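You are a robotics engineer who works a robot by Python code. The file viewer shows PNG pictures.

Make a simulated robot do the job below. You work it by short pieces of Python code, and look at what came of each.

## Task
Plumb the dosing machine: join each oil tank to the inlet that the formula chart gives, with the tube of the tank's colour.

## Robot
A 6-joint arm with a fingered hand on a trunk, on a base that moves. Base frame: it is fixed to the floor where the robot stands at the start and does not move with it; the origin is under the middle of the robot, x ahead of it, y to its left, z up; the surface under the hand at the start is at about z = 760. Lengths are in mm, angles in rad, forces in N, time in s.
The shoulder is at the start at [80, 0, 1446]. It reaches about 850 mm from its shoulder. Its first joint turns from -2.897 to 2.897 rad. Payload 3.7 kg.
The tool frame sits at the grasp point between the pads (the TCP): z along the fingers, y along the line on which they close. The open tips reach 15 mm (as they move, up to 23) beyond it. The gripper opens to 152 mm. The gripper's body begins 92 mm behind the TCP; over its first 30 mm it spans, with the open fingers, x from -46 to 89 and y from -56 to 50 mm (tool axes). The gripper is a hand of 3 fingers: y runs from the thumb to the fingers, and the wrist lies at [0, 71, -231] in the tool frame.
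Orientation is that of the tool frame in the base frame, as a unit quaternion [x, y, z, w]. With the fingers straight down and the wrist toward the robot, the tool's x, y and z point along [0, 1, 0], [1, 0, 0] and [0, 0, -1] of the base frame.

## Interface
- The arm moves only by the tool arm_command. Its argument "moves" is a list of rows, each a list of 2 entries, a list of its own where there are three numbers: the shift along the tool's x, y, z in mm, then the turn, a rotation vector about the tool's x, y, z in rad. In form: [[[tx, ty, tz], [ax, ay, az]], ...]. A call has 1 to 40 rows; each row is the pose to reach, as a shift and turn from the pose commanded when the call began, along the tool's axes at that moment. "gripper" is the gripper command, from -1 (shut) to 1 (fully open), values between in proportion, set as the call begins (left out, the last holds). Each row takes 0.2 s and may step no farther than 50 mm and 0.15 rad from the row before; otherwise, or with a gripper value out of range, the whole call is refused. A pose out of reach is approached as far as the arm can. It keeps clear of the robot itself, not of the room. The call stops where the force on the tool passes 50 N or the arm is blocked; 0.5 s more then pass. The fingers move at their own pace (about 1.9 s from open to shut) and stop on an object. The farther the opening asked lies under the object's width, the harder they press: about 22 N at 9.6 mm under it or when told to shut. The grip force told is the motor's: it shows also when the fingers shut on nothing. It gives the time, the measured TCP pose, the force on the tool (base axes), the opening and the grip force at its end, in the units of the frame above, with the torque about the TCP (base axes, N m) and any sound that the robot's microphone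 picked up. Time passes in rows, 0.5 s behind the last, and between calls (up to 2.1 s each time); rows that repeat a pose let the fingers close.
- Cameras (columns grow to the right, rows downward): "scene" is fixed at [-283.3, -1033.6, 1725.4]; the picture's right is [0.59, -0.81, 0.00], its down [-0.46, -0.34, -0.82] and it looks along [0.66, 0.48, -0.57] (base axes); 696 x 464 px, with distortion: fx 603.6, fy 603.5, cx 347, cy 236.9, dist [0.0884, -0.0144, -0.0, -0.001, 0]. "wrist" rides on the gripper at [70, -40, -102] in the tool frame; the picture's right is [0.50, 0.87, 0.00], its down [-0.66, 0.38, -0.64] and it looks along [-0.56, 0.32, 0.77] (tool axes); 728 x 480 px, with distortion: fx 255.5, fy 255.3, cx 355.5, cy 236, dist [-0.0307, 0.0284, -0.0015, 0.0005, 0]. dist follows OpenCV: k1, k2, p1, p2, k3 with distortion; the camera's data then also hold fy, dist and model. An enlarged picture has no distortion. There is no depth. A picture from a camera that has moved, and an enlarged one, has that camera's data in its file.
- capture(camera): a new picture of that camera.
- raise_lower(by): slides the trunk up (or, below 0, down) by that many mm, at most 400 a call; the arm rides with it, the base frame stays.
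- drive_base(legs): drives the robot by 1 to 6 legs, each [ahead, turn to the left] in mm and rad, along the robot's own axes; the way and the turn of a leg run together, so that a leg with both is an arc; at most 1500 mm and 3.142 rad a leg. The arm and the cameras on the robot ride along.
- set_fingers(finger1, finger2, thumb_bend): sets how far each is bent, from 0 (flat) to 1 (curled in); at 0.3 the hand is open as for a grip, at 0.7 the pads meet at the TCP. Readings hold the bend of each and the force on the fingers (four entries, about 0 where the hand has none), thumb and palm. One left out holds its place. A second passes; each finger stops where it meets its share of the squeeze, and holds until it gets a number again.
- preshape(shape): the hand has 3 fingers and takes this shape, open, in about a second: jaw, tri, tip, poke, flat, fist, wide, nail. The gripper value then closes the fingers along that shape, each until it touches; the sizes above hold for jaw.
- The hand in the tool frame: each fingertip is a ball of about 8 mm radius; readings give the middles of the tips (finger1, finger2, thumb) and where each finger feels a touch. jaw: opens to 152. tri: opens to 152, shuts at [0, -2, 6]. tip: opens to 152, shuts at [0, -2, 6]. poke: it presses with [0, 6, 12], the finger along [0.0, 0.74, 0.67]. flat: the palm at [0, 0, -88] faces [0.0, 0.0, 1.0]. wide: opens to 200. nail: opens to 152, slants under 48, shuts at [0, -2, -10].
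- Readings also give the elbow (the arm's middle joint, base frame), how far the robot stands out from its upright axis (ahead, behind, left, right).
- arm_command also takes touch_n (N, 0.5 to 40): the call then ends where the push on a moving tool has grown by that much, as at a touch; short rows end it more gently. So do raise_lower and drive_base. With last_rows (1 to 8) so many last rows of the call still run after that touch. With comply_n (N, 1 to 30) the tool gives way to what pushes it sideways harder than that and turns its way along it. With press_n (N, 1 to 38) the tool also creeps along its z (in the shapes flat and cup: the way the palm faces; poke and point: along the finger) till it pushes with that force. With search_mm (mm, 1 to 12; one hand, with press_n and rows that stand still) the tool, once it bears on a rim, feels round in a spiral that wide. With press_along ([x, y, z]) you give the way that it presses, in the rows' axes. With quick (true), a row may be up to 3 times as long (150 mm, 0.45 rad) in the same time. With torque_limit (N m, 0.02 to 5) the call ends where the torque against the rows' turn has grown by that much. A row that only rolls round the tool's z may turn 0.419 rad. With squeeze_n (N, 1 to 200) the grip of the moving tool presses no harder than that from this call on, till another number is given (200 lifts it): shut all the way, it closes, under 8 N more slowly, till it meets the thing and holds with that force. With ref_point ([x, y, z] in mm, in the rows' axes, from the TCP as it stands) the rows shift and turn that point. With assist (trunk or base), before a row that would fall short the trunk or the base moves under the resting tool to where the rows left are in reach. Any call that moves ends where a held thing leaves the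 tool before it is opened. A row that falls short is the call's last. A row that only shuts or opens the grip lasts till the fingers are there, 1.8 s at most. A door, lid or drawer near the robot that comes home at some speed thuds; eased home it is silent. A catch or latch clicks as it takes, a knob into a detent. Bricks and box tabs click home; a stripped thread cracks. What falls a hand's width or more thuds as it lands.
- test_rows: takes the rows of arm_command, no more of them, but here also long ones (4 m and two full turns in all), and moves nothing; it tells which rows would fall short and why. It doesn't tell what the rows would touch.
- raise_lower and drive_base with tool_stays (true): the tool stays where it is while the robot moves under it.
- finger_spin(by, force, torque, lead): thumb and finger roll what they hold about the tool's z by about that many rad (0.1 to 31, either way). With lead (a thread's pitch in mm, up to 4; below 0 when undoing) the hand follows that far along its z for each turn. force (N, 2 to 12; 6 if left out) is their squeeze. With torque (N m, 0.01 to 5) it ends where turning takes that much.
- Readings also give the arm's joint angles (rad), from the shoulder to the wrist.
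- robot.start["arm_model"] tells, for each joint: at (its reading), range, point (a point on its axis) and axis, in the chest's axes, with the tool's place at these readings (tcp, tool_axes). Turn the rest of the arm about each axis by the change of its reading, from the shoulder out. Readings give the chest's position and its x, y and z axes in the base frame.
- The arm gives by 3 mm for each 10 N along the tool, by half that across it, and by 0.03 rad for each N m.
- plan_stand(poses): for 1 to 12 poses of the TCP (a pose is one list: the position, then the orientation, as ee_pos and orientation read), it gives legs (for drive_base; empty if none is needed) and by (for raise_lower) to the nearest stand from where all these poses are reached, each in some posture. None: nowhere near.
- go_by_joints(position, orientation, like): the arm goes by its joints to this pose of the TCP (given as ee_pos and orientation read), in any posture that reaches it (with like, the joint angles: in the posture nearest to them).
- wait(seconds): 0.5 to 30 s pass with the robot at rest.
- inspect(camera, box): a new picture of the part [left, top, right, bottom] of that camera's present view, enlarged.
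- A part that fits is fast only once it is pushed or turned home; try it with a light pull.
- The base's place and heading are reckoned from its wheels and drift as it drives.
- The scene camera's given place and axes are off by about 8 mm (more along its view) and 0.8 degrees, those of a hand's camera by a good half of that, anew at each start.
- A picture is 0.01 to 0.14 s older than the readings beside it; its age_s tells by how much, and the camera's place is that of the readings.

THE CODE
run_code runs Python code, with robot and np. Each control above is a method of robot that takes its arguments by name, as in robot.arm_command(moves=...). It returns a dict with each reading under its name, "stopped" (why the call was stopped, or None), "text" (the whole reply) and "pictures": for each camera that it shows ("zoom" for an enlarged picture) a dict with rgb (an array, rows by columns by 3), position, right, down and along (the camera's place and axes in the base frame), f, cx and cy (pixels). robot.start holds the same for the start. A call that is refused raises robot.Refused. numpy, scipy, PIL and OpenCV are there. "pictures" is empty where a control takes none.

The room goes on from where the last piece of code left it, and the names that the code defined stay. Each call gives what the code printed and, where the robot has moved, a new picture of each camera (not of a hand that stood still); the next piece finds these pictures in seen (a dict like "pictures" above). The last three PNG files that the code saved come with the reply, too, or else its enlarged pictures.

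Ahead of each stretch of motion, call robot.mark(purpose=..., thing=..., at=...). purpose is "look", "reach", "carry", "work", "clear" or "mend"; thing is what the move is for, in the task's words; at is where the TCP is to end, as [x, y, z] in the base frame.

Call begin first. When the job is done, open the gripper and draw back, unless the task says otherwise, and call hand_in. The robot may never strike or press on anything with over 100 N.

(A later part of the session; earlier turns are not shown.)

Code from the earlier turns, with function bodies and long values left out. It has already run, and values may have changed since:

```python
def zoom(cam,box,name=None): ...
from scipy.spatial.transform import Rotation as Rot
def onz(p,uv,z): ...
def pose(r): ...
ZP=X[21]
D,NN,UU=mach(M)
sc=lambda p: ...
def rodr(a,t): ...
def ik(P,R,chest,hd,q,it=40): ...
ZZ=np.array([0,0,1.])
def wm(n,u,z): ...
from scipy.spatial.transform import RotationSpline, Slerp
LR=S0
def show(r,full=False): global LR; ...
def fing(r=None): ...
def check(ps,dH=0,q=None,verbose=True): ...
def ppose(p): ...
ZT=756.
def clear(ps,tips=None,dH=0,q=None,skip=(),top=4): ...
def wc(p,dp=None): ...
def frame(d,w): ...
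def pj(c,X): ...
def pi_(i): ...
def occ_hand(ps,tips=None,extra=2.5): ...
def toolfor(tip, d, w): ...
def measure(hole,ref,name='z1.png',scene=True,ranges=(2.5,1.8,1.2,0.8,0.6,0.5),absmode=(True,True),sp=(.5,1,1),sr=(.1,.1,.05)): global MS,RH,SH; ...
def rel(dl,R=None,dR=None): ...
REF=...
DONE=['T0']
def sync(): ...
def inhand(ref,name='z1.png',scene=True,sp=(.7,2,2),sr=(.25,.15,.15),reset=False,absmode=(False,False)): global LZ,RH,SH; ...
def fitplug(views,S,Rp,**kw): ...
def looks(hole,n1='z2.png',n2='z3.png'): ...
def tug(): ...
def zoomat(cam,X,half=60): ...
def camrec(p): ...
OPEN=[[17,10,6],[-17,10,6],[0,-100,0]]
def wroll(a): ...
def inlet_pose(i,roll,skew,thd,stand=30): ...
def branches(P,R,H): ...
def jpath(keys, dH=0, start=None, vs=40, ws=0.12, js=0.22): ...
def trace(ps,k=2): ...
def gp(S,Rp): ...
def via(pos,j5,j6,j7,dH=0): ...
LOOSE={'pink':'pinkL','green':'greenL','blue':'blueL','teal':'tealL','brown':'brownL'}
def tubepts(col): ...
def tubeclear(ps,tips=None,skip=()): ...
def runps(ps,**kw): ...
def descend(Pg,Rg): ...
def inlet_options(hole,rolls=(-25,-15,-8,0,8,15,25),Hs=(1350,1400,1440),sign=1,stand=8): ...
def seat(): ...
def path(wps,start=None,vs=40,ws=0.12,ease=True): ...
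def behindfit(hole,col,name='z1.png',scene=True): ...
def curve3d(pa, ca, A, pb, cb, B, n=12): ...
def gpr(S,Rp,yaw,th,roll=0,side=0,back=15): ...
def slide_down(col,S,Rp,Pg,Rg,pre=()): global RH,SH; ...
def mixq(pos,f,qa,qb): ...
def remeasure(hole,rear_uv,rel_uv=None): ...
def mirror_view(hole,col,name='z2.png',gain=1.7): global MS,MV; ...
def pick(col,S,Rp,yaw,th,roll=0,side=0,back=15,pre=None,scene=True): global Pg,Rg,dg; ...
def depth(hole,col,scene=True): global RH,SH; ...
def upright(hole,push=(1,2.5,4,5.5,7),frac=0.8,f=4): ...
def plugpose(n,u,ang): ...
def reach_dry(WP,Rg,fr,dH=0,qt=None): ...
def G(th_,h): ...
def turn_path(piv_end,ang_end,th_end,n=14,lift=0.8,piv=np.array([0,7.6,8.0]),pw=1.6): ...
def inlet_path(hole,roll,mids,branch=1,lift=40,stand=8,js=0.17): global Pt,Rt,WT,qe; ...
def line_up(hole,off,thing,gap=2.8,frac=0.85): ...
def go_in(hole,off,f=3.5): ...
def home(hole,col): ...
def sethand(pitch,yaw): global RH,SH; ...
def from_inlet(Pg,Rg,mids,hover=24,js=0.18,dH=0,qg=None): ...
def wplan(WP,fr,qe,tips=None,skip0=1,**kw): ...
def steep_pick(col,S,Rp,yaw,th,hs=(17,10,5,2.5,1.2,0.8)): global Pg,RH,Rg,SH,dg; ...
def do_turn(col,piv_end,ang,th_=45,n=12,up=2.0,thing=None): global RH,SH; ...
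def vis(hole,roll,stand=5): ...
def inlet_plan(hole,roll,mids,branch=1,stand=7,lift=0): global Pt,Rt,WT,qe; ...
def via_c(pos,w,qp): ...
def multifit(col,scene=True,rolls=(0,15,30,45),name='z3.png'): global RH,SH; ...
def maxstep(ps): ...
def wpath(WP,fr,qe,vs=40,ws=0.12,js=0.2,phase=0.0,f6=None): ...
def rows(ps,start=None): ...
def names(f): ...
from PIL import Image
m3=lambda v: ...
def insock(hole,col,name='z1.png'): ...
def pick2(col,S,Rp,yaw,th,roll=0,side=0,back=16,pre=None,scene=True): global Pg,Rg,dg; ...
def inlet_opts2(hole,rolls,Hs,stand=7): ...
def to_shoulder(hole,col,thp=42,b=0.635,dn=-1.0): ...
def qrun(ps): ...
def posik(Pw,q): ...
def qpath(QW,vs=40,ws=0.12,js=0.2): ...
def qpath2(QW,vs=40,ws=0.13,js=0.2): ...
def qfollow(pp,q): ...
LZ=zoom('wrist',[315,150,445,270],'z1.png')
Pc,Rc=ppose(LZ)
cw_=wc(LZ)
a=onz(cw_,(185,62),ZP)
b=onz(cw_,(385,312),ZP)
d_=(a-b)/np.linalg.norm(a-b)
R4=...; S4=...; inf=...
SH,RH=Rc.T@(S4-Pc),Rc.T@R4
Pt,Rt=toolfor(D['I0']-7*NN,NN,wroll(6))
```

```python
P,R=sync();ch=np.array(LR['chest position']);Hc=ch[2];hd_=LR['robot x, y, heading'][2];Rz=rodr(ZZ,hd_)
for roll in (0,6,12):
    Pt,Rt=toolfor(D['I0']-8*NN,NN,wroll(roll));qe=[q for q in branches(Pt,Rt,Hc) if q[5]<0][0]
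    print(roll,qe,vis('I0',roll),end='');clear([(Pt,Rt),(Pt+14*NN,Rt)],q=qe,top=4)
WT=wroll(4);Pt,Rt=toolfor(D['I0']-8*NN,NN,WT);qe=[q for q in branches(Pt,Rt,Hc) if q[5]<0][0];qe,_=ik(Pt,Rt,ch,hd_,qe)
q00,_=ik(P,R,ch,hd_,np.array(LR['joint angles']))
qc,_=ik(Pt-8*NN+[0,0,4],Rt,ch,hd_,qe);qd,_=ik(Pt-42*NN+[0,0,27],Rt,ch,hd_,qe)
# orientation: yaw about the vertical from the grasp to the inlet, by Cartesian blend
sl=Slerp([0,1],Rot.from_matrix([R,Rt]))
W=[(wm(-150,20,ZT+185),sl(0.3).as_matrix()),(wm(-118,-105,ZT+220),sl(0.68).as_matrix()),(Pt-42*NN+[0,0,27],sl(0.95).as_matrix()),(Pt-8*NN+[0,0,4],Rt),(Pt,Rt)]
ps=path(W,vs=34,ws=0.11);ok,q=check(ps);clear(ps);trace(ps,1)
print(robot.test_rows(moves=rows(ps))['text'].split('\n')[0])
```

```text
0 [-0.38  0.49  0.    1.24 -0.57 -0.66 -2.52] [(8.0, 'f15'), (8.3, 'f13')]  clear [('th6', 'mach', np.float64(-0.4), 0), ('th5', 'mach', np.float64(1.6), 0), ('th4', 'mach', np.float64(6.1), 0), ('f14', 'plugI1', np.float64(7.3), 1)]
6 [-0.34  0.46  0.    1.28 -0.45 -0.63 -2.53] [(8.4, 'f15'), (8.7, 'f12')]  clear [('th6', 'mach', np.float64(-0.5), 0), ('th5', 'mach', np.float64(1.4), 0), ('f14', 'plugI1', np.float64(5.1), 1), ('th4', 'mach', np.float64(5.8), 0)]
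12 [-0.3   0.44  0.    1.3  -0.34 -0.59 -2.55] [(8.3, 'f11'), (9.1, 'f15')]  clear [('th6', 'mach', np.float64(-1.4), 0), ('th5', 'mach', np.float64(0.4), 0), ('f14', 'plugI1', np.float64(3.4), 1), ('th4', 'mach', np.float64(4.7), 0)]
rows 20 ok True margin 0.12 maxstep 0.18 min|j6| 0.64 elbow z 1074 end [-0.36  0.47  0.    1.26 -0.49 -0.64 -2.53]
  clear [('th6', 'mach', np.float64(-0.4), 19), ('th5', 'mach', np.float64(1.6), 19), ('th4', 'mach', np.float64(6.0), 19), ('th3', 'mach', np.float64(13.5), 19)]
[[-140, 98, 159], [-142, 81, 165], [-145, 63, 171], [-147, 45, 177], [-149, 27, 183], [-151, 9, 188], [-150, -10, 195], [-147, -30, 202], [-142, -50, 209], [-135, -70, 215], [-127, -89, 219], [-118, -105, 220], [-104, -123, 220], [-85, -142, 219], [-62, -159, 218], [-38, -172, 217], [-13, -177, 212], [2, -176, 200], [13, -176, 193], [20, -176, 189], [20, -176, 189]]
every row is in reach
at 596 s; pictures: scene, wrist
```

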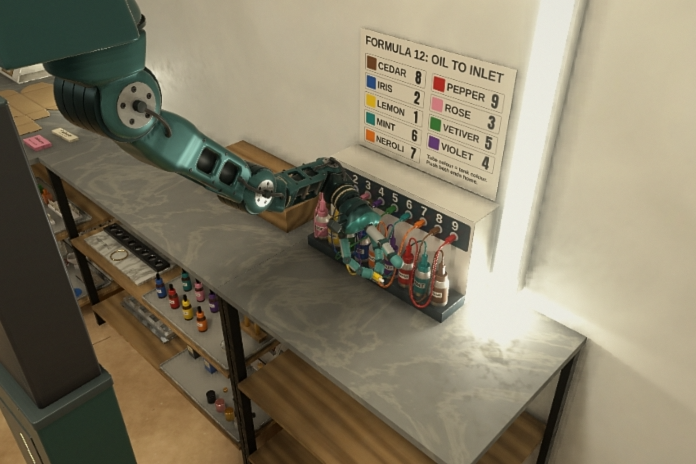

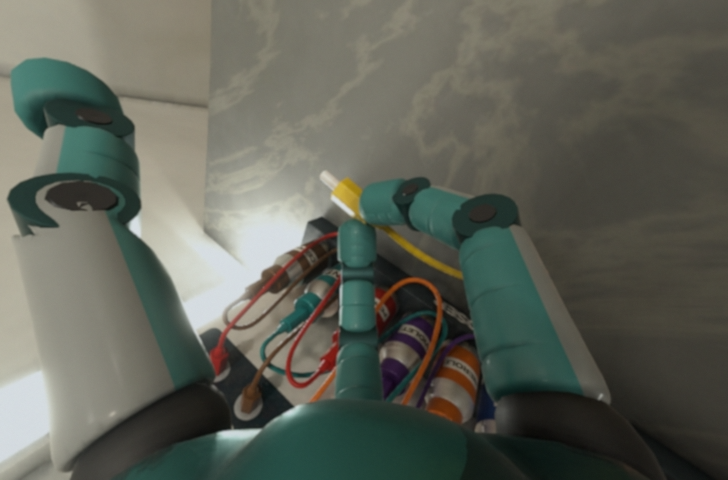

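```python
dn_=NN*np.cos(np.radians(4))+ZZ*np.sin(np.radians(4));WT=wroll(3)
Pt,Rt=toolfor(D['I0']-8*NN,dn_,WT)
sl=Slerp([0,1],Rot.from_matrix([R,Rt]))
W=[(wm(-150,20,ZT+185),sl(0.3).as_matrix()),(wm(-118,-105,ZT+220),sl(0.68).as_matrix()),(Pt-42*NN+[0,0,27],sl(0.95).as_matrix()),(Pt-8*NN+[0,0,4],Rt),(Pt,Rt)]
ps=path(W,vs=34,ws=0.11);ok,q=check(ps);c=clear(ps)
tx=robot.test_rows(moves=rows(ps))['text'].split('\n')[0];print(tx);assert ok and c>3 and tx.startswith('every')
robot.mark(purpose='carry',thing='yellow tube free plug to inlet 1',at=Pt.tolist())
runps(ps);fing()
if np.linalg.norm(np.array(LR['ee_pos'])-Pt)<6: off=measure('I0',REF['yellow']);seat();clear([pose(LR)],top=3)
```

```text
rows 20 ok True margin 0.12 maxstep 0.17 min|j6| 0.57 elbow z 1072 end [-0.37  0.44  0.    1.27 -0.62 -0.57 -2.43]
  clear [('th6', 'mach', np.float64(3.7), 19), ('th5', 'mach', np.float64(5.1), 19), ('th4', 'mach', np.float64(8.9), 19), ('th3', 'mach', np.float64(15.3), 19)]
every row is in reach
t 601.0 stop None pos [779.1, -208.4, 946.4] F [0.0, 0.4, 1.0] T [-0.05, -0.02, 0.04] H 1399.7 q [-0.377, 0.435, 0.0, 1.274, -0.627, -0.571, -2.429]
  > touch: [[5.3, 6.3, 8.6], [-7.1, 7.0, 6.6], -]
  bend [0.71, 0.68, 0.26] ff [9.4, 7.8, 0.1, 0.0, 0.1, 0.0] tips [[8.9, 4.8, 1.9], [-11.5, 6.7, 5.1], [0.2, -106.9, -6.1]] w 97.0 gf 8.8
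inhand tip [  0.09 -22.41  25.97] pitch 26.4 yaw 0.8 {'n': [48, 37], 'rms': 0.063, 'shift': [0.0, -0.0, -0.19, 1.66], 'rot': [-2.0, -0.9, 0.7]} hole w 0.73 r 3.44 s 0.73 r 3.40
  hole-tip (n,u,z) wrist+pose [ 8.28  1.64 -0.89]
  hole-tip (n,u,z) two views  [ 8.    1.49 -1.03] skew [0.1, 0.1] [0.1, 0.1]
  plug dir (n,u,z) [ 1.   -0.01  0.09] pose [ 778.64 -206.2   945.86] [779.1, -208.4, 946.4]
pinch 23.2 behind the shoulder, 7.6 off the axis
  clear [('th6', 'mach', np.float64(3.7), 0), ('th5', 'mach', np.float64(5.0), 0), ('th4', 'mach', np.float64(8.8), 0)]
at 601 s; pictures: scene, wrist, z1.png
```

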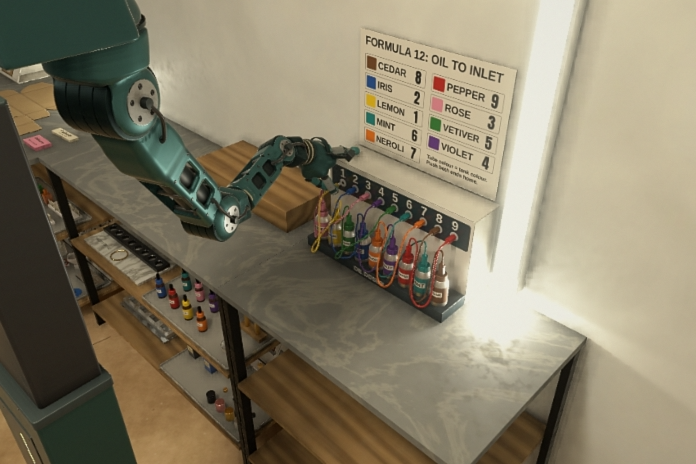

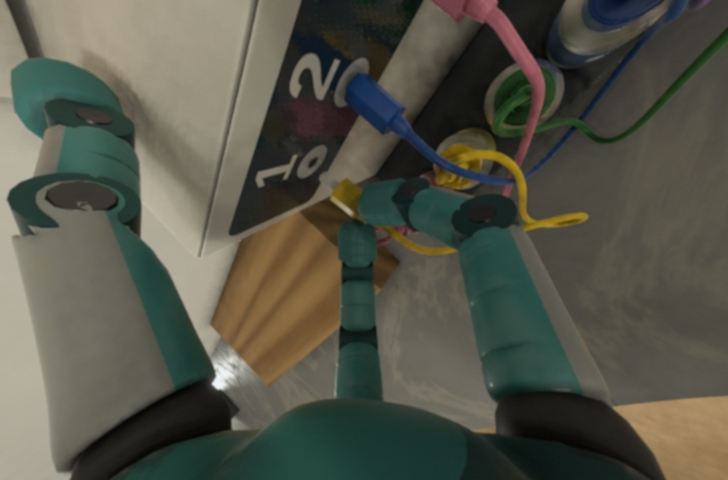

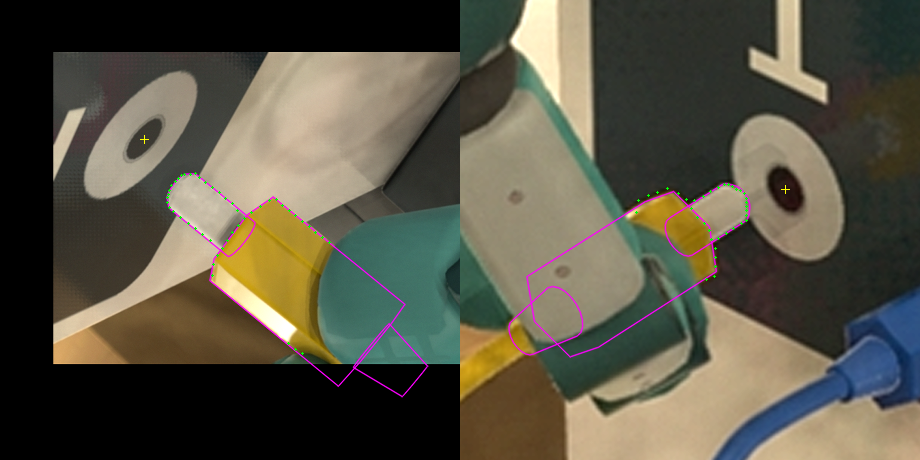

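```python
line_up('I0',off,'yellow tube plug into inlet 1',frac=0.2);fing()
off=measure('I0',REF['yellow']);clear([pose(LR)],top=2)
e=zoom('scene',[335,135,375,175],'z2.png')
```

```text
t 601.9 stop None pos [783.5, -209.5, 945.5] F [1.1, 0.3, 0.2] T [-0.01, 0.01, 0.01] H 1399.7 q [-0.368, 0.459, 0.0, 1.246, -0.59, -0.579, -2.459]
  > touch: [[5.3, 6.9, 8.0], [-6.7, 8.0, 7.0], -]
  bend [0.71, 0.68, 0.26] ff [9.3, 7.9, 0.1, 0.1, 0.1, 0.0] tips [[8.9, 4.8, 1.9], [-11.5, 6.7, 5.1], [0.2, -106.9, -6.1]] w 97.0 gf 7.8
inhand tip [ -0.   -22.41  26.1 ] pitch 26.2 yaw 0.8 {'n': [47, 32], 'rms': 0.062, 'shift': [-0.0, -0.0, 0.34, 1.66], 'rot': [-2.4, -0.2, 0.0]} hole w 0.63 r 3.46 s 0.69 r 3.39
  hole-tip (n,u,z) wrist+pose [ 4.29  0.81 -0.07]
  hole-tip (n,u,z) two views  [ 4.02  0.78 -0.03] skew [0.4, 0.4] [0.4, 0.4]
  plug dir (n,u,z) [ 1.   -0.01  0.07] pose [ 782.86 -208.26  945.82] [783.5, -209.5, 945.5]
  clear [('th6', 'mach', np.float64(0.7), 0), ('th5', 'mach', np.float64(2.3), 0)]
at 602 s; pictures: scene, wrist, z1.png, z2.png
```

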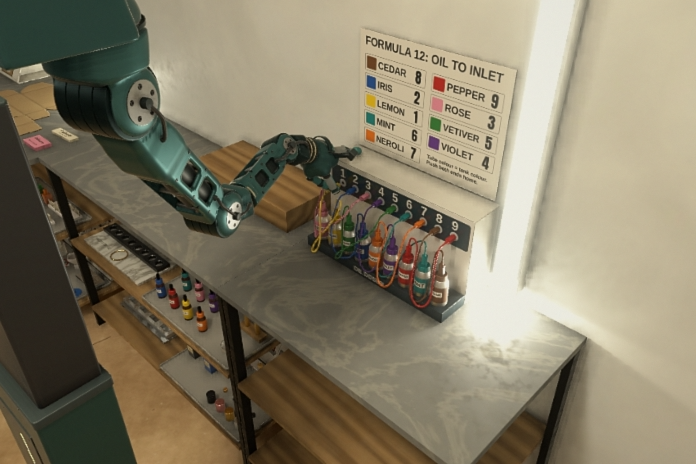

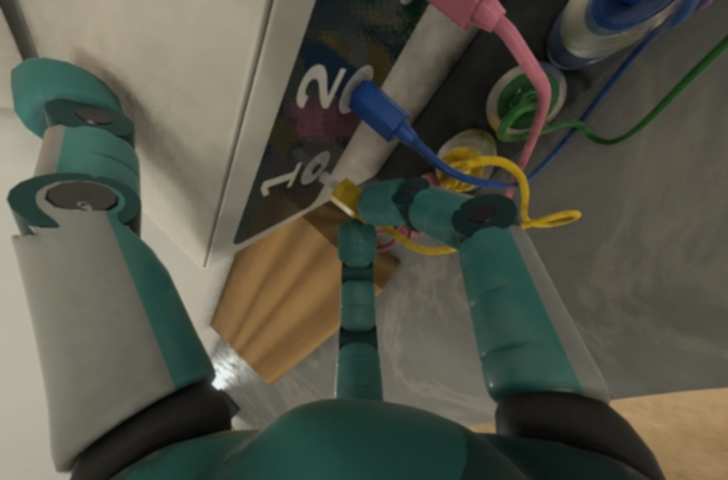

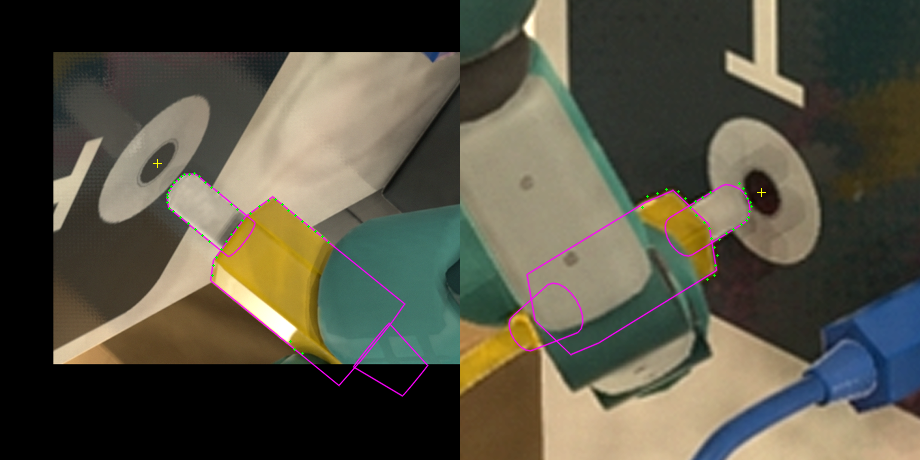

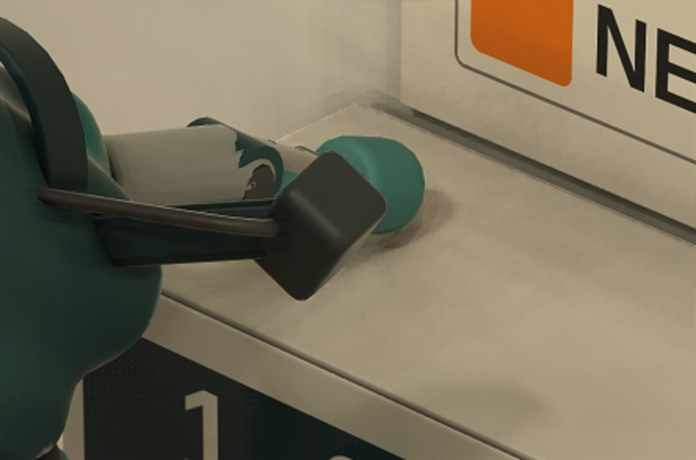

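```python
go_in('I0',off+0.3*ZZ,f=3.5);depth('I0','yellow',scene=True)
```

```text
t 604.1 stop stopped in row 9: the force on the tool changed by as much as was asked; the commanded pose now lies on the row's line, as far along as the tool got pos [792.3, -212.5, 946.0] F [1.4, -0.5, 0.3] T [0.04, 0.0, 0.02] H 1399.7 q [-0.358, 0.489, 0.0, 1.197, -0.593, -0.559, -2.452]
  > touch: [[4.8, 6.4, 9.5], [-6.3, 8.3, 7.1], -]
  bend [0.71, 0.68, 0.26] ff [9.3, 7.9, 0.0, 0.0, 0.1, 0.1] tips [[8.9, 4.8, 1.9], [-11.5, 6.7, 5.1], [0.2, -106.9, -6.1]] w 97.0 gf 8.5
moved 6.4122762403350855 deep by the arm
shoulder-hole [-6.39  1.04 -2.13] dir [ 1.   -0.    0.07] {'n': [42, 23], 'rms': 0.064, 'shift': [-0.0, 0.0, 0.44, 1.49], 'rot': [1.5, -0.2, -0.8]}
pinch 23.4 behind the shoulder, 8.0 off the axis
at 604 s; pictures: scene, wrist, z2.png, z1.png
```

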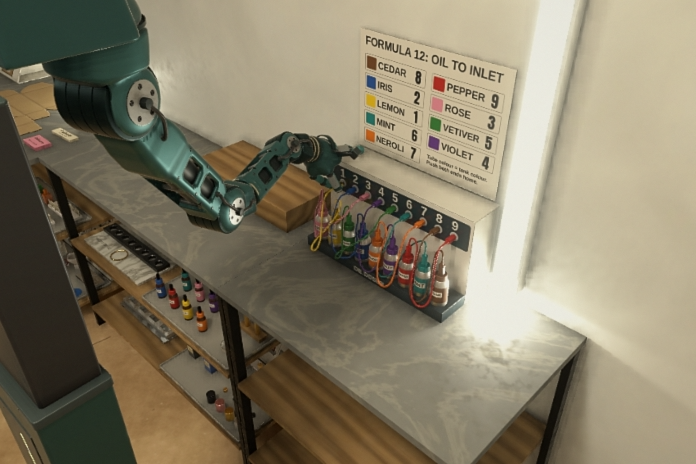

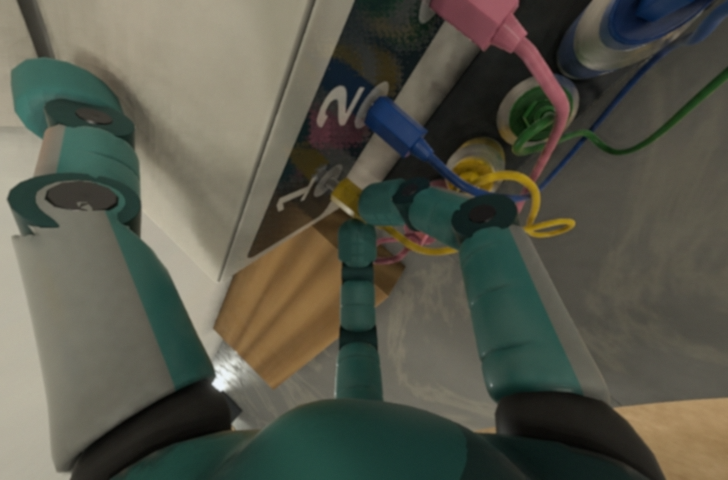

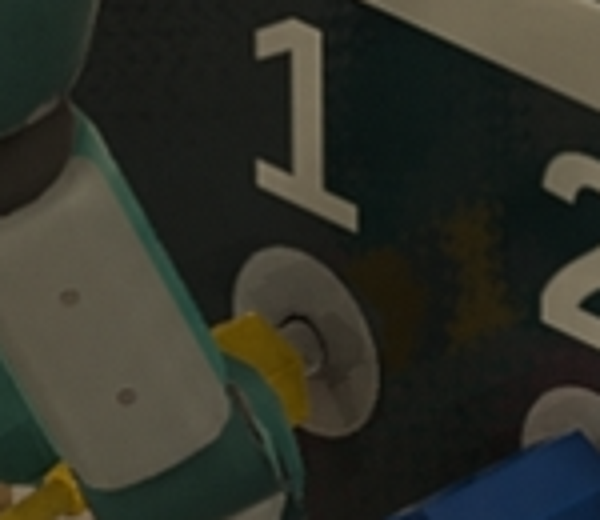

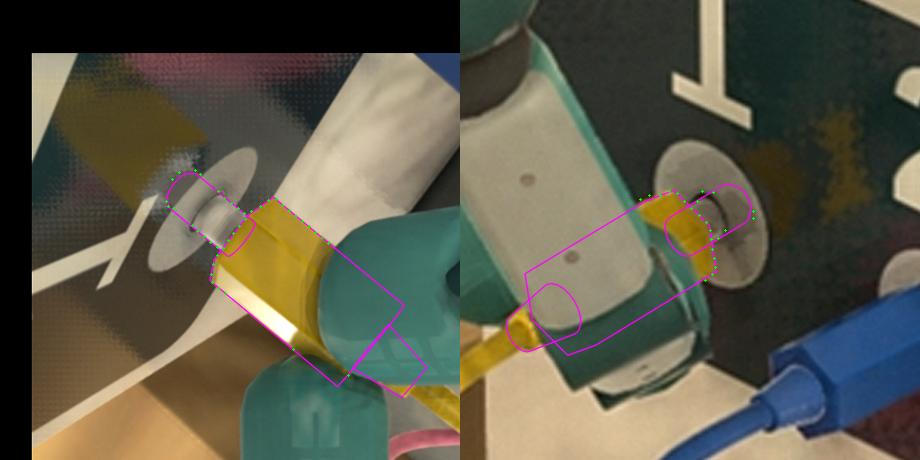

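```python
print(to_shoulder('I0','yellow',thp=42,b=0.64))
```

```text
t 605.3 stop None pos [791.8, -211.9, 946.5] F [0.5, -0.2, -0.1] T [0.0, -0.02, -0.01] H 1399.7 q [-0.358, 0.489, 0.0, 1.199, -0.593, -0.559, -2.452]
shoulder-hole [-6.65  1.19 -2.12] moved in hand [ 0.17 -0.3   0.13] dir [ 1.   -0.04  0.06] {'n': [44], 'rms': 0.055, 'shift': [-0.0, 0.0], 'rot': [-4.1, 0.7, 2.2]}
rows 3 ok True margin 0.71 maxstep 0.24 min|j6| 0.45 elbow z 1095 end [-0.41  0.37  0.    1.22 -1.2  -0.45 -1.86]
  clear [('f15', 'plugI1', np.float64(3.3), 3), ('th6', 'mach', np.float64(5.1), 0), ('th5', 'mach', np.float64(6.0), 0), ('f14', 'plugI1', np.float64(6.1), 3)]
t 606.4 stop None pos [780.3, -209.8, 941.2] F [0.0, 0.4, 0.8] T [0.0, 0.04, 0.02] H 1399.7 q [-0.415, 0.37, 0.0, 1.223, -1.204, -0.45, -1.862]
t 608.0 stop None pos [780.7, -209.7, 940.7] F [0.7, -0.1, -0.1] T [-0.02, 0.04, 0.0] H 1399.7 q [-0.415, 0.372, 0.0, 1.222, -1.206, -0.452, -1.861]
  bend [0.72, 0.72, 0.21] ff [0.0, 0.0, 0.0, 0.0, 0.1, 0.0] tips [[5.1, 2.4, 0.5], [-5.6, 2.6, 1.2], [0.5, -105.3, -5.1]] w 93.8 gf 0.0
True
at 608 s; pictures: scene, wrist, z1.png, z2.png, z3.png
```

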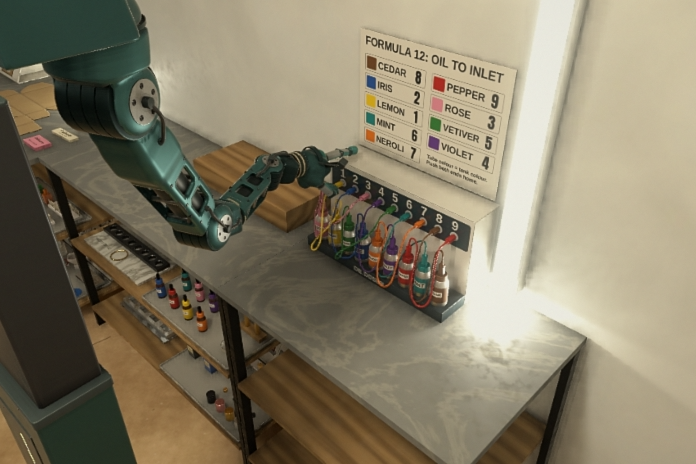

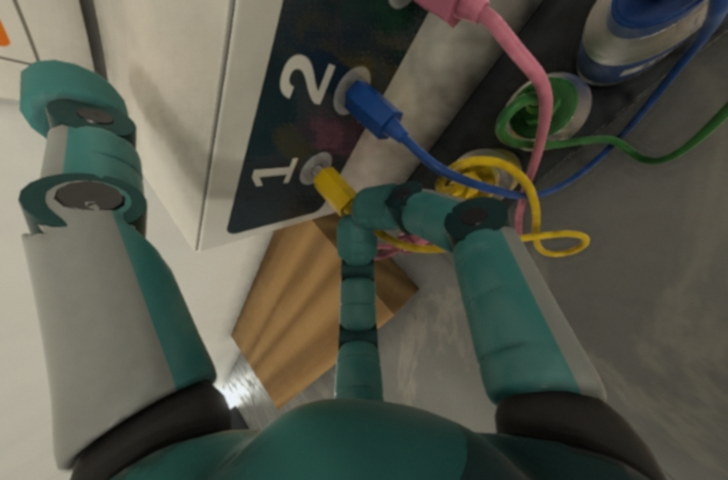

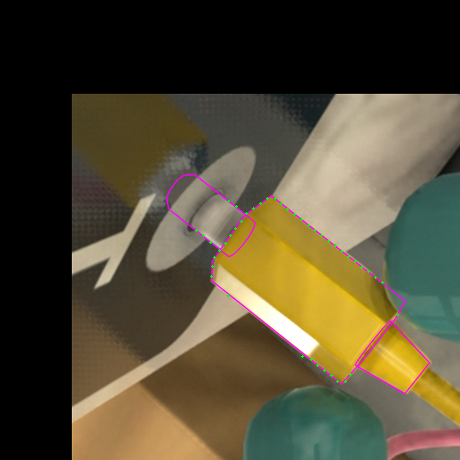

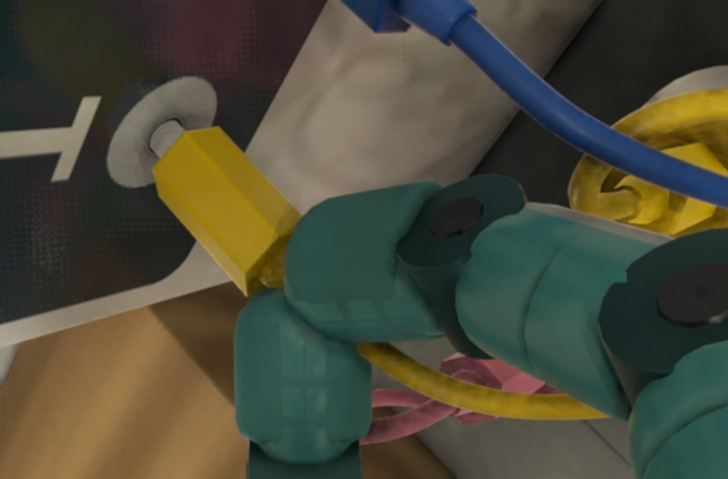

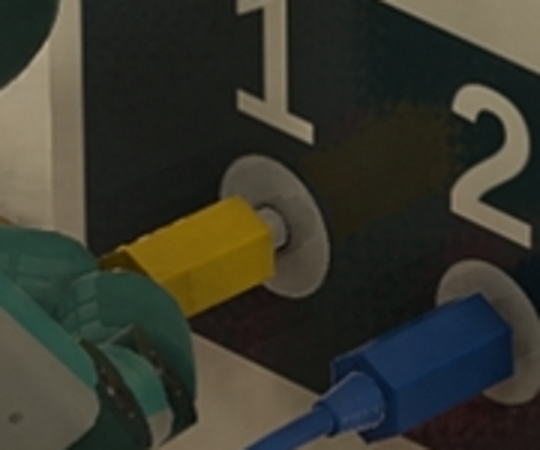

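```python
S,Rp,Pc,Rc=insock('I0','yellow')
```

```text
shoulder [-5.22  2.43  0.52] dir [1.   0.05 0.05] {'n': [60, 50], 'rms': 0.097, 'shift': [-0.0, 0.0, 2.23, 0.85], 'rot': [2.9, -3.0, -2.9]}
in plug frame [-34.89  -8.01   5.34]  hole frame [-40.7   8.6   4.1]
in plug frame [-35.11   2.71   5.24]  hole frame [-40.36  -2.12   3.99]
in plug frame [-33.6   -2.5   -0.86]  hole frame [-38.82   3.18  -2.03]
at 608 s; pictures: z1.png
```

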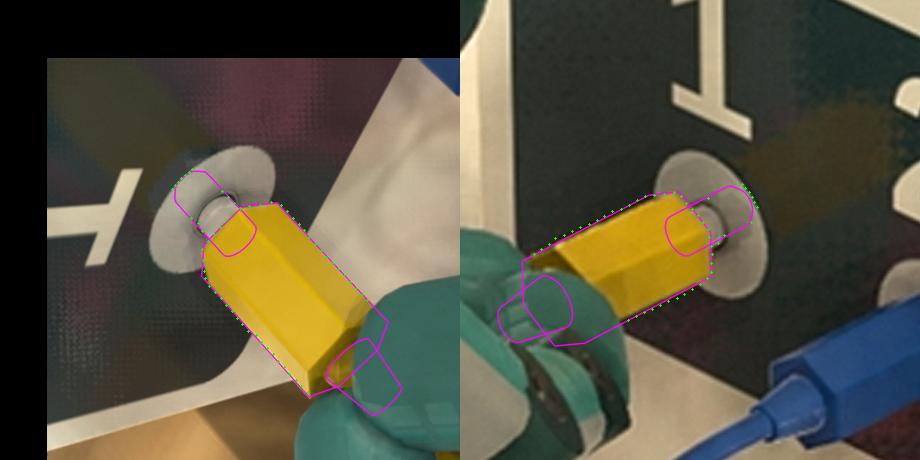

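```python
Pa,Ra=sync();cor=-1.2*UU-1.0*ZZ
r=show(robot.arm_command(moves=rel([NN*s+cor*min(1,s/2.4) for s in np.linspace(2.4,24,10)],R=Ra),touch_n=18))
Pb,_=sync();print('went %.1f'%((Pb-Pa)@NN))
if 'snap' in r['text']:
    fing();tug();DONE.append('I0');LOOSE.pop('yellow',None)
looks('I0');print(DONE)
```

```text
t 610.3 stop stopped in row 9: the force on the tool changed by as much as was asked; the commanded pose now lies on the row's line, as far along as the tool got pos [787.9, -211.0, 937.0] F [-5.6, 0.3, 0.1] T [0.02, 0.04, 0.0] H 1399.1 q [-0.41, 0.408, 0.0, 1.148, -1.251, -0.442, -1.81]
  > touch: [[3.1, -2.0, 6.8], [-2.8, 0.5, 4.9], -]
  > heard: snap
went 6.1
  bend [0.73, 0.73, 0.2] ff [6.0, 3.3, 0.0, 0.0, 0.0, 0.0] tips [[5.2, 2.8, -0.1], [-6.1, 3.2, 0.6], [0.1, -105.3, -4.3]] w 93.4 gf 5.0
t 611.2 stop stopped in row 3: the held thing left the tool; the commanded pose is now the measured one pos [786.1, -209.7, 936.4] F [2.5, -0.2, -0.6] T [0.04, -0.03, 0.0] H 1398.6 q [-0.412, 0.4, 0.0, 1.166, -1.239, -0.445, -1.824]
['T0', 'T2', 'T3', 'T7', 'T8', 'I7', 'T6', 'I8', 'T5', 'I3', 'I5', 'T4', 'I6', 'I2', 'I4', 'T1', 'I1', 'I0']
at 611 s; pictures: scene, wrist, z2.png, z3.png
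```

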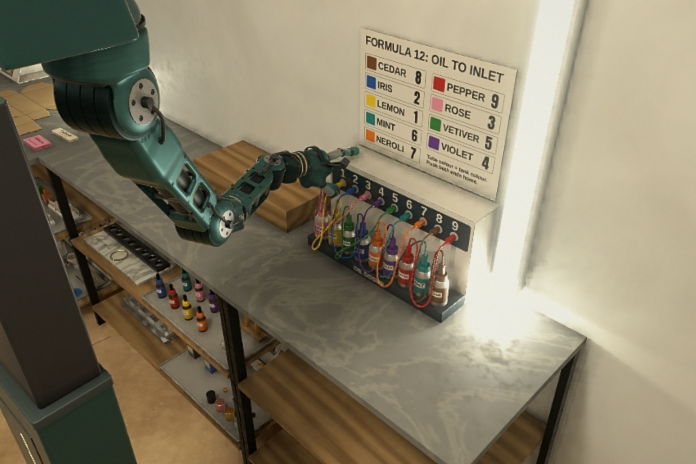

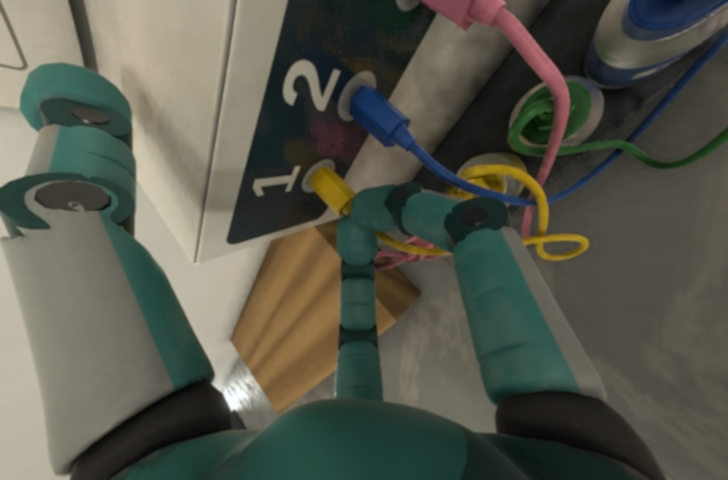

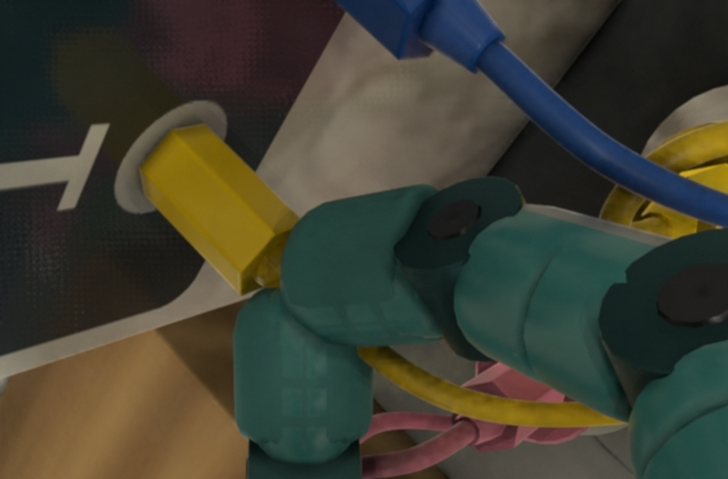

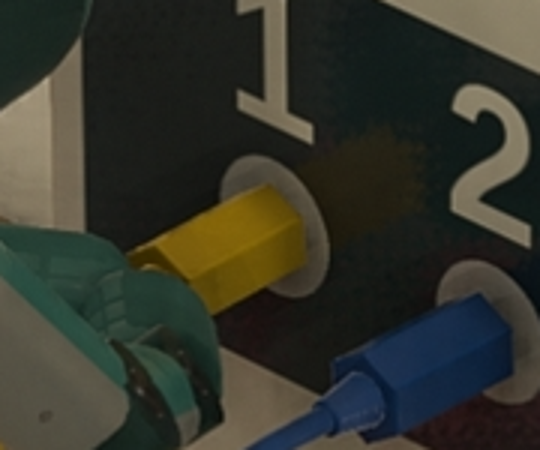

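```python
Pc,Rc=sync();Pend=wm(-150,-205,ZT+290)
robot.mark(purpose='clear',thing='yellow tube plug in inlet 1',at=Pend.tolist())
show(robot.set_fingers(finger1=0.64,finger2=0.64))
P,R=sync();Rend=rodr(UU,0.0)@R
ps=path([(P-12*NN+32*ZZ,R),(wm(-45,-182,ZT+245),R),(Pend,R)],vs=36)
ok,q=check(ps);clear(ps[1:],tips=OPEN);trace(ps,1)
JAW=[[73,42,6],[-73,42,6],[0,-84,6]];k=4;clear(ps[k:],tips=JAW)
tx=robot.test_rows(moves=rows(ps))['text'].split('\n')[0];print(tx)
```

```text
t 612.8 stop None pos [786.4, -210.2, 936.2] F [-0.4, 0.7, -0.8] T [0.02, 0.0, 0.03] H 1398.6 q [-0.41, 0.4, 0.0, 1.166, -1.237, -0.443, -1.824]
rows 9 ok True margin 0.48 maxstep 0.20 min|j6| 0.49 elbow z 1061 end [-0.76  0.07  0.    2.09 -0.93 -1.03 -2.35]
  clear [('f16', 'plugI0', np.float64(35.9), 0), ('f26', 'plugI0', np.float64(36.2), 0), ('f16', 'plugI1', np.float64(38.3), 0), ('f15', 'plugI1', np.float64(41.1), 0)]
[[20, -174, 197], [-1, -175, 222], [-30, -180, 238], [-60, -185, 253], [-90, -191, 267], [-115, -196, 277], [-132, -200, 284], [-143, -203, 288], [-150, -205, 290], [-150, -205, 290]]
  clear [('th6', 'mach', np.float64(108.7), 0), ('th5', 'mach', np.float64(116.3), 0), ('th4', 'mach', np.float64(126.4), 0), ('f16', 'plugT2', np.float64(132.6), 0)]
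every row is in reach
at 613 s; pictures: scene, wrist
```

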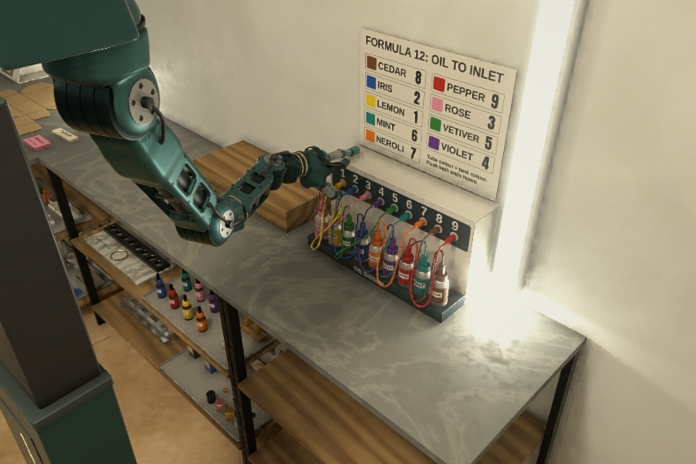

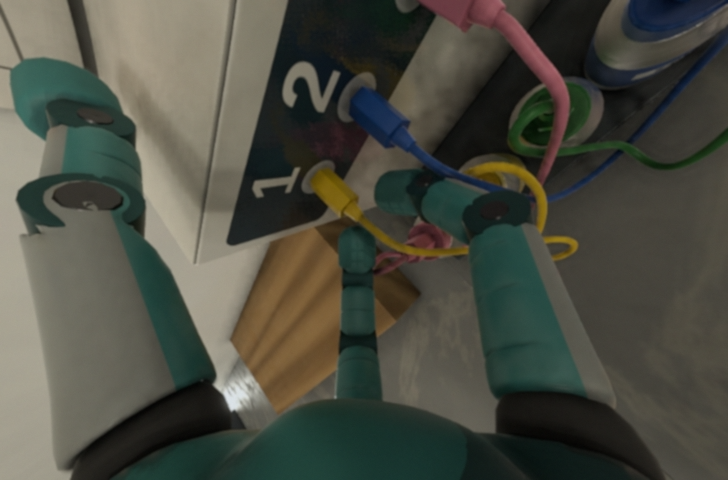

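```python
A_,B_=ps[:3],ps[3:]
runps(A_)
show(robot.arm_command(moves=rows(B_,start=A_[-1]),gripper=1));fing()
zoom('scene',[305,165,415,275],'z1.png');zoom('scene',[365,185,480,315],'z2.png');zoom('scene',[345,20,500,205],'z3.png')
```

```text
t 614.0 stop None pos [732.5, -196.0, 998.2] F [0.1, 0.0, 0.0] T [-0.01, 0.02, 0.01] H 1398.8 q [-0.487, 0.25, 0.0, 1.632, -0.866, -0.67, -2.272]
t 615.6 stop None pos [616.4, -153.9, 1049.8] F [0.6, 0.1, -0.2] T [0.01, 0.01, 0.0] H 1399.4 q [-0.759, 0.068, 0.0, 2.082, -0.937, -1.028, -2.346]
  bend [0.29, 0.3, 0.31] ff [0.0, 0.0, 0.0, 0.1, 0.0, 0.1] tips [[73.6, 42.9, 5.7], [-72.9, 41.8, 6.5], [0.3, -84.3, 6.3]] w 150.3 gf 0.1
at 616 s; pictures: scene, wrist, z1.png, z2.png, z3.png
```

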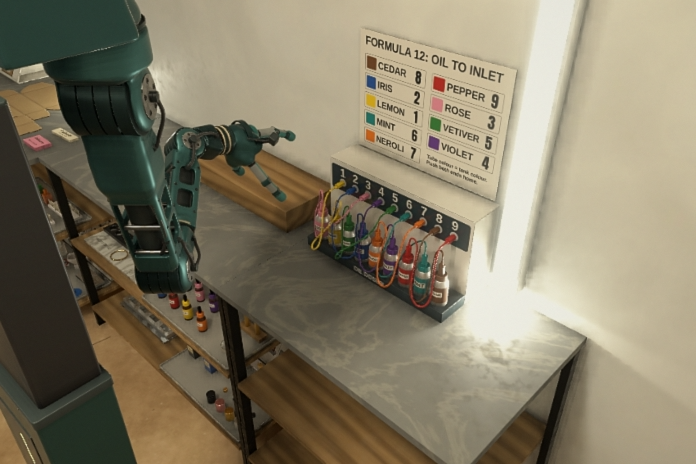

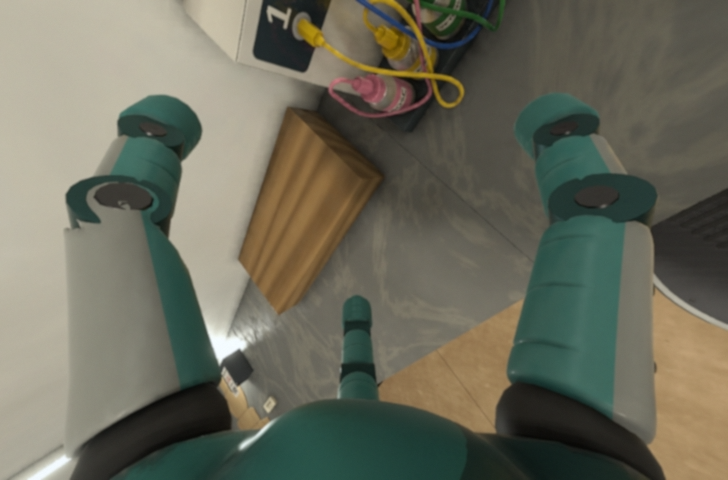

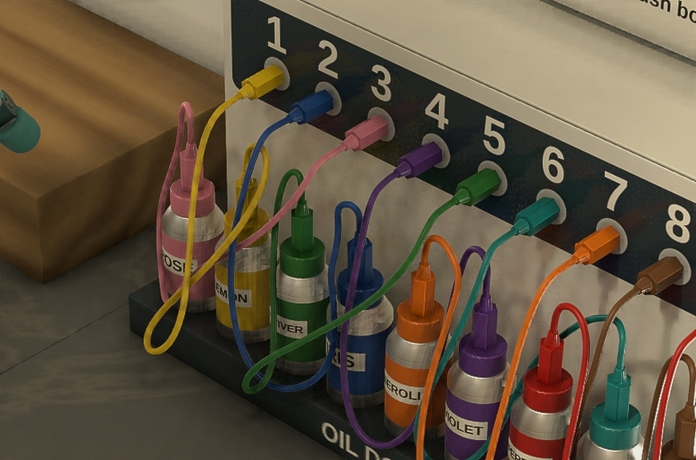

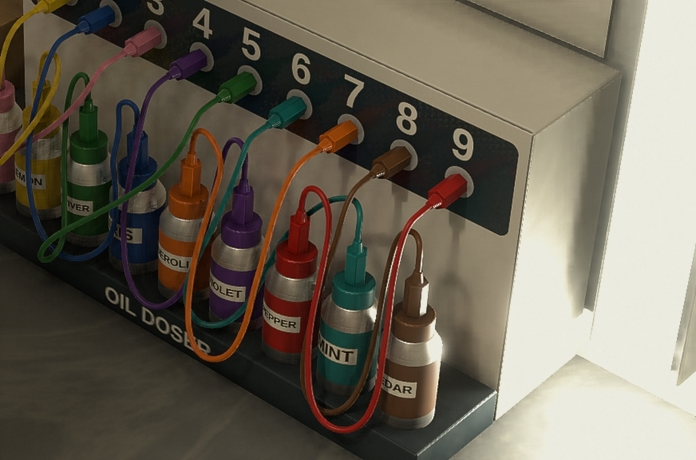

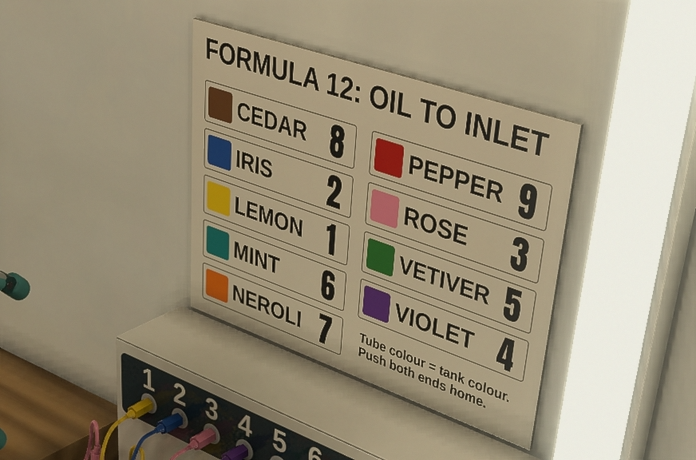

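```python
def tiles(keys,name,dy):
    T=[]
    for k in keys:
        e=zoomat('scene',D[k],58);uv=pj(sc(e),D[k]).astype(int)
        im=Image.fromarray(e['rgb']).crop((uv[0]-55,uv[1]-50+dy,uv[0]+45,uv[1]+50+dy)).resize((300,300),Image.LANCZOS)
        a=np.asarray(im).astype(float);a=np.clip(255*(a/255)**0.7,0,255).astype(np.uint8);T.append(a)
    Image.fromarray(np.concatenate([np.concatenate(T[i:i+3],1) for i in (0,3,6)],0)).save(name)
tiles(['I%d'%i for i in range(9)],'z1.png',0);tiles(['T%d'%i for i in range(9)],'z2.png',-15)
```

```text
at 616 s; pictures: z1.png, z2.png
```

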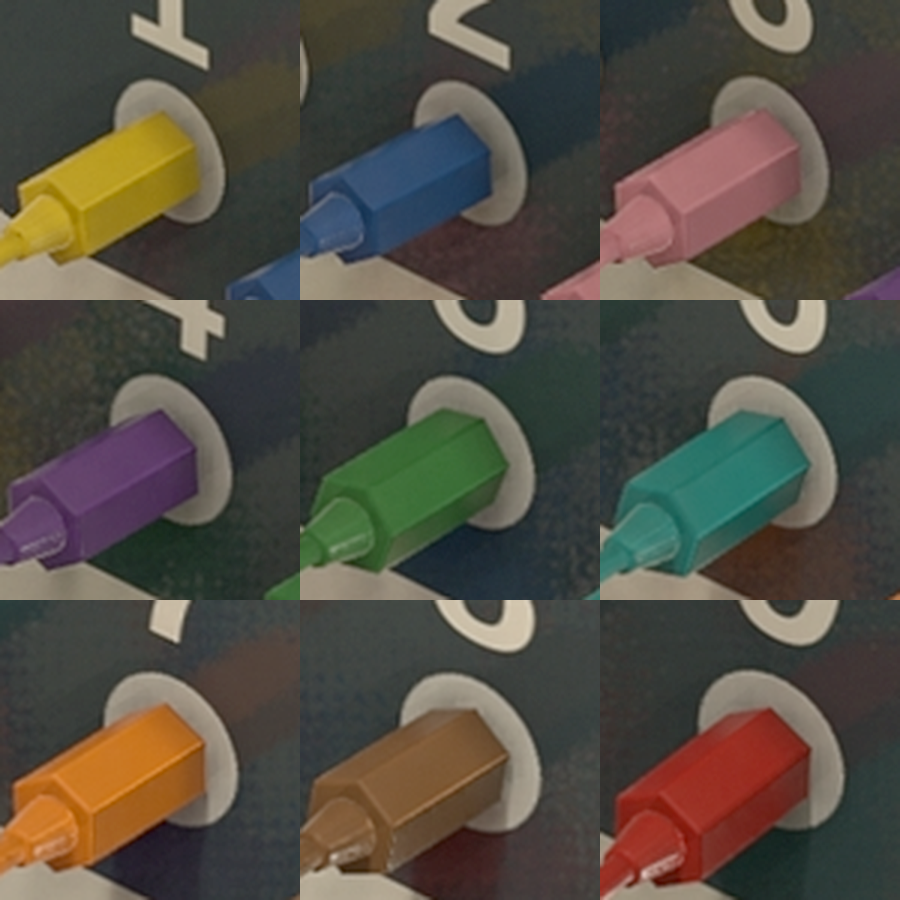

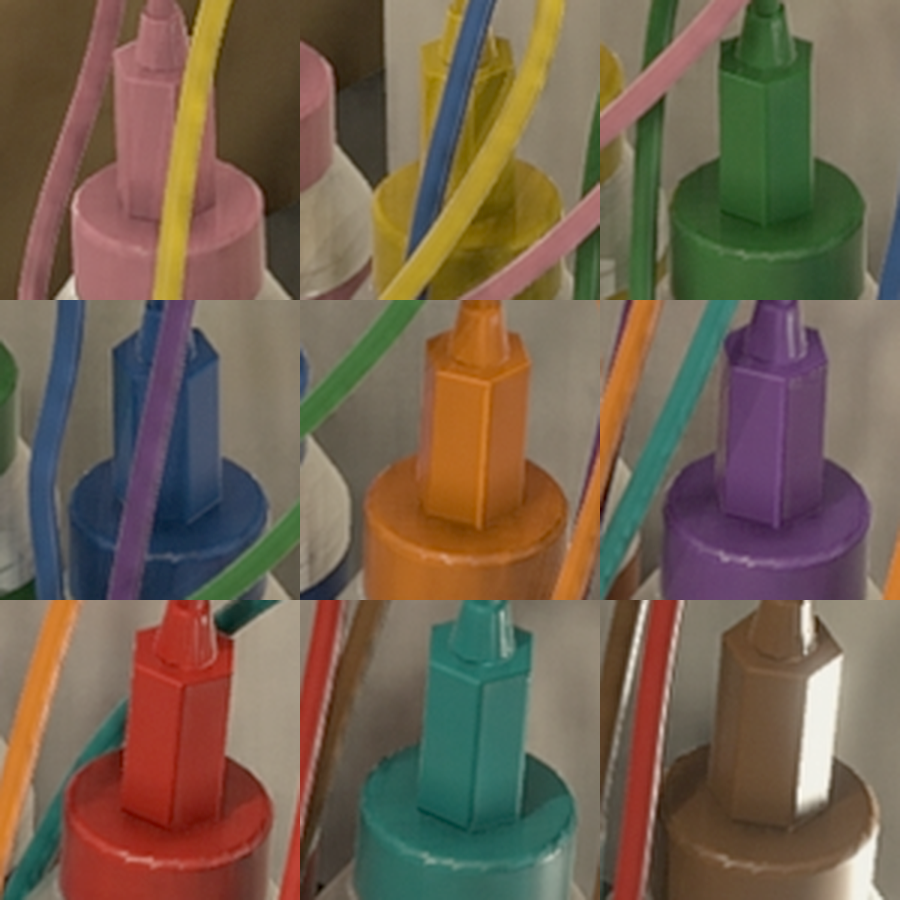

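Request:
hand_in()

```text
Handed in.
```

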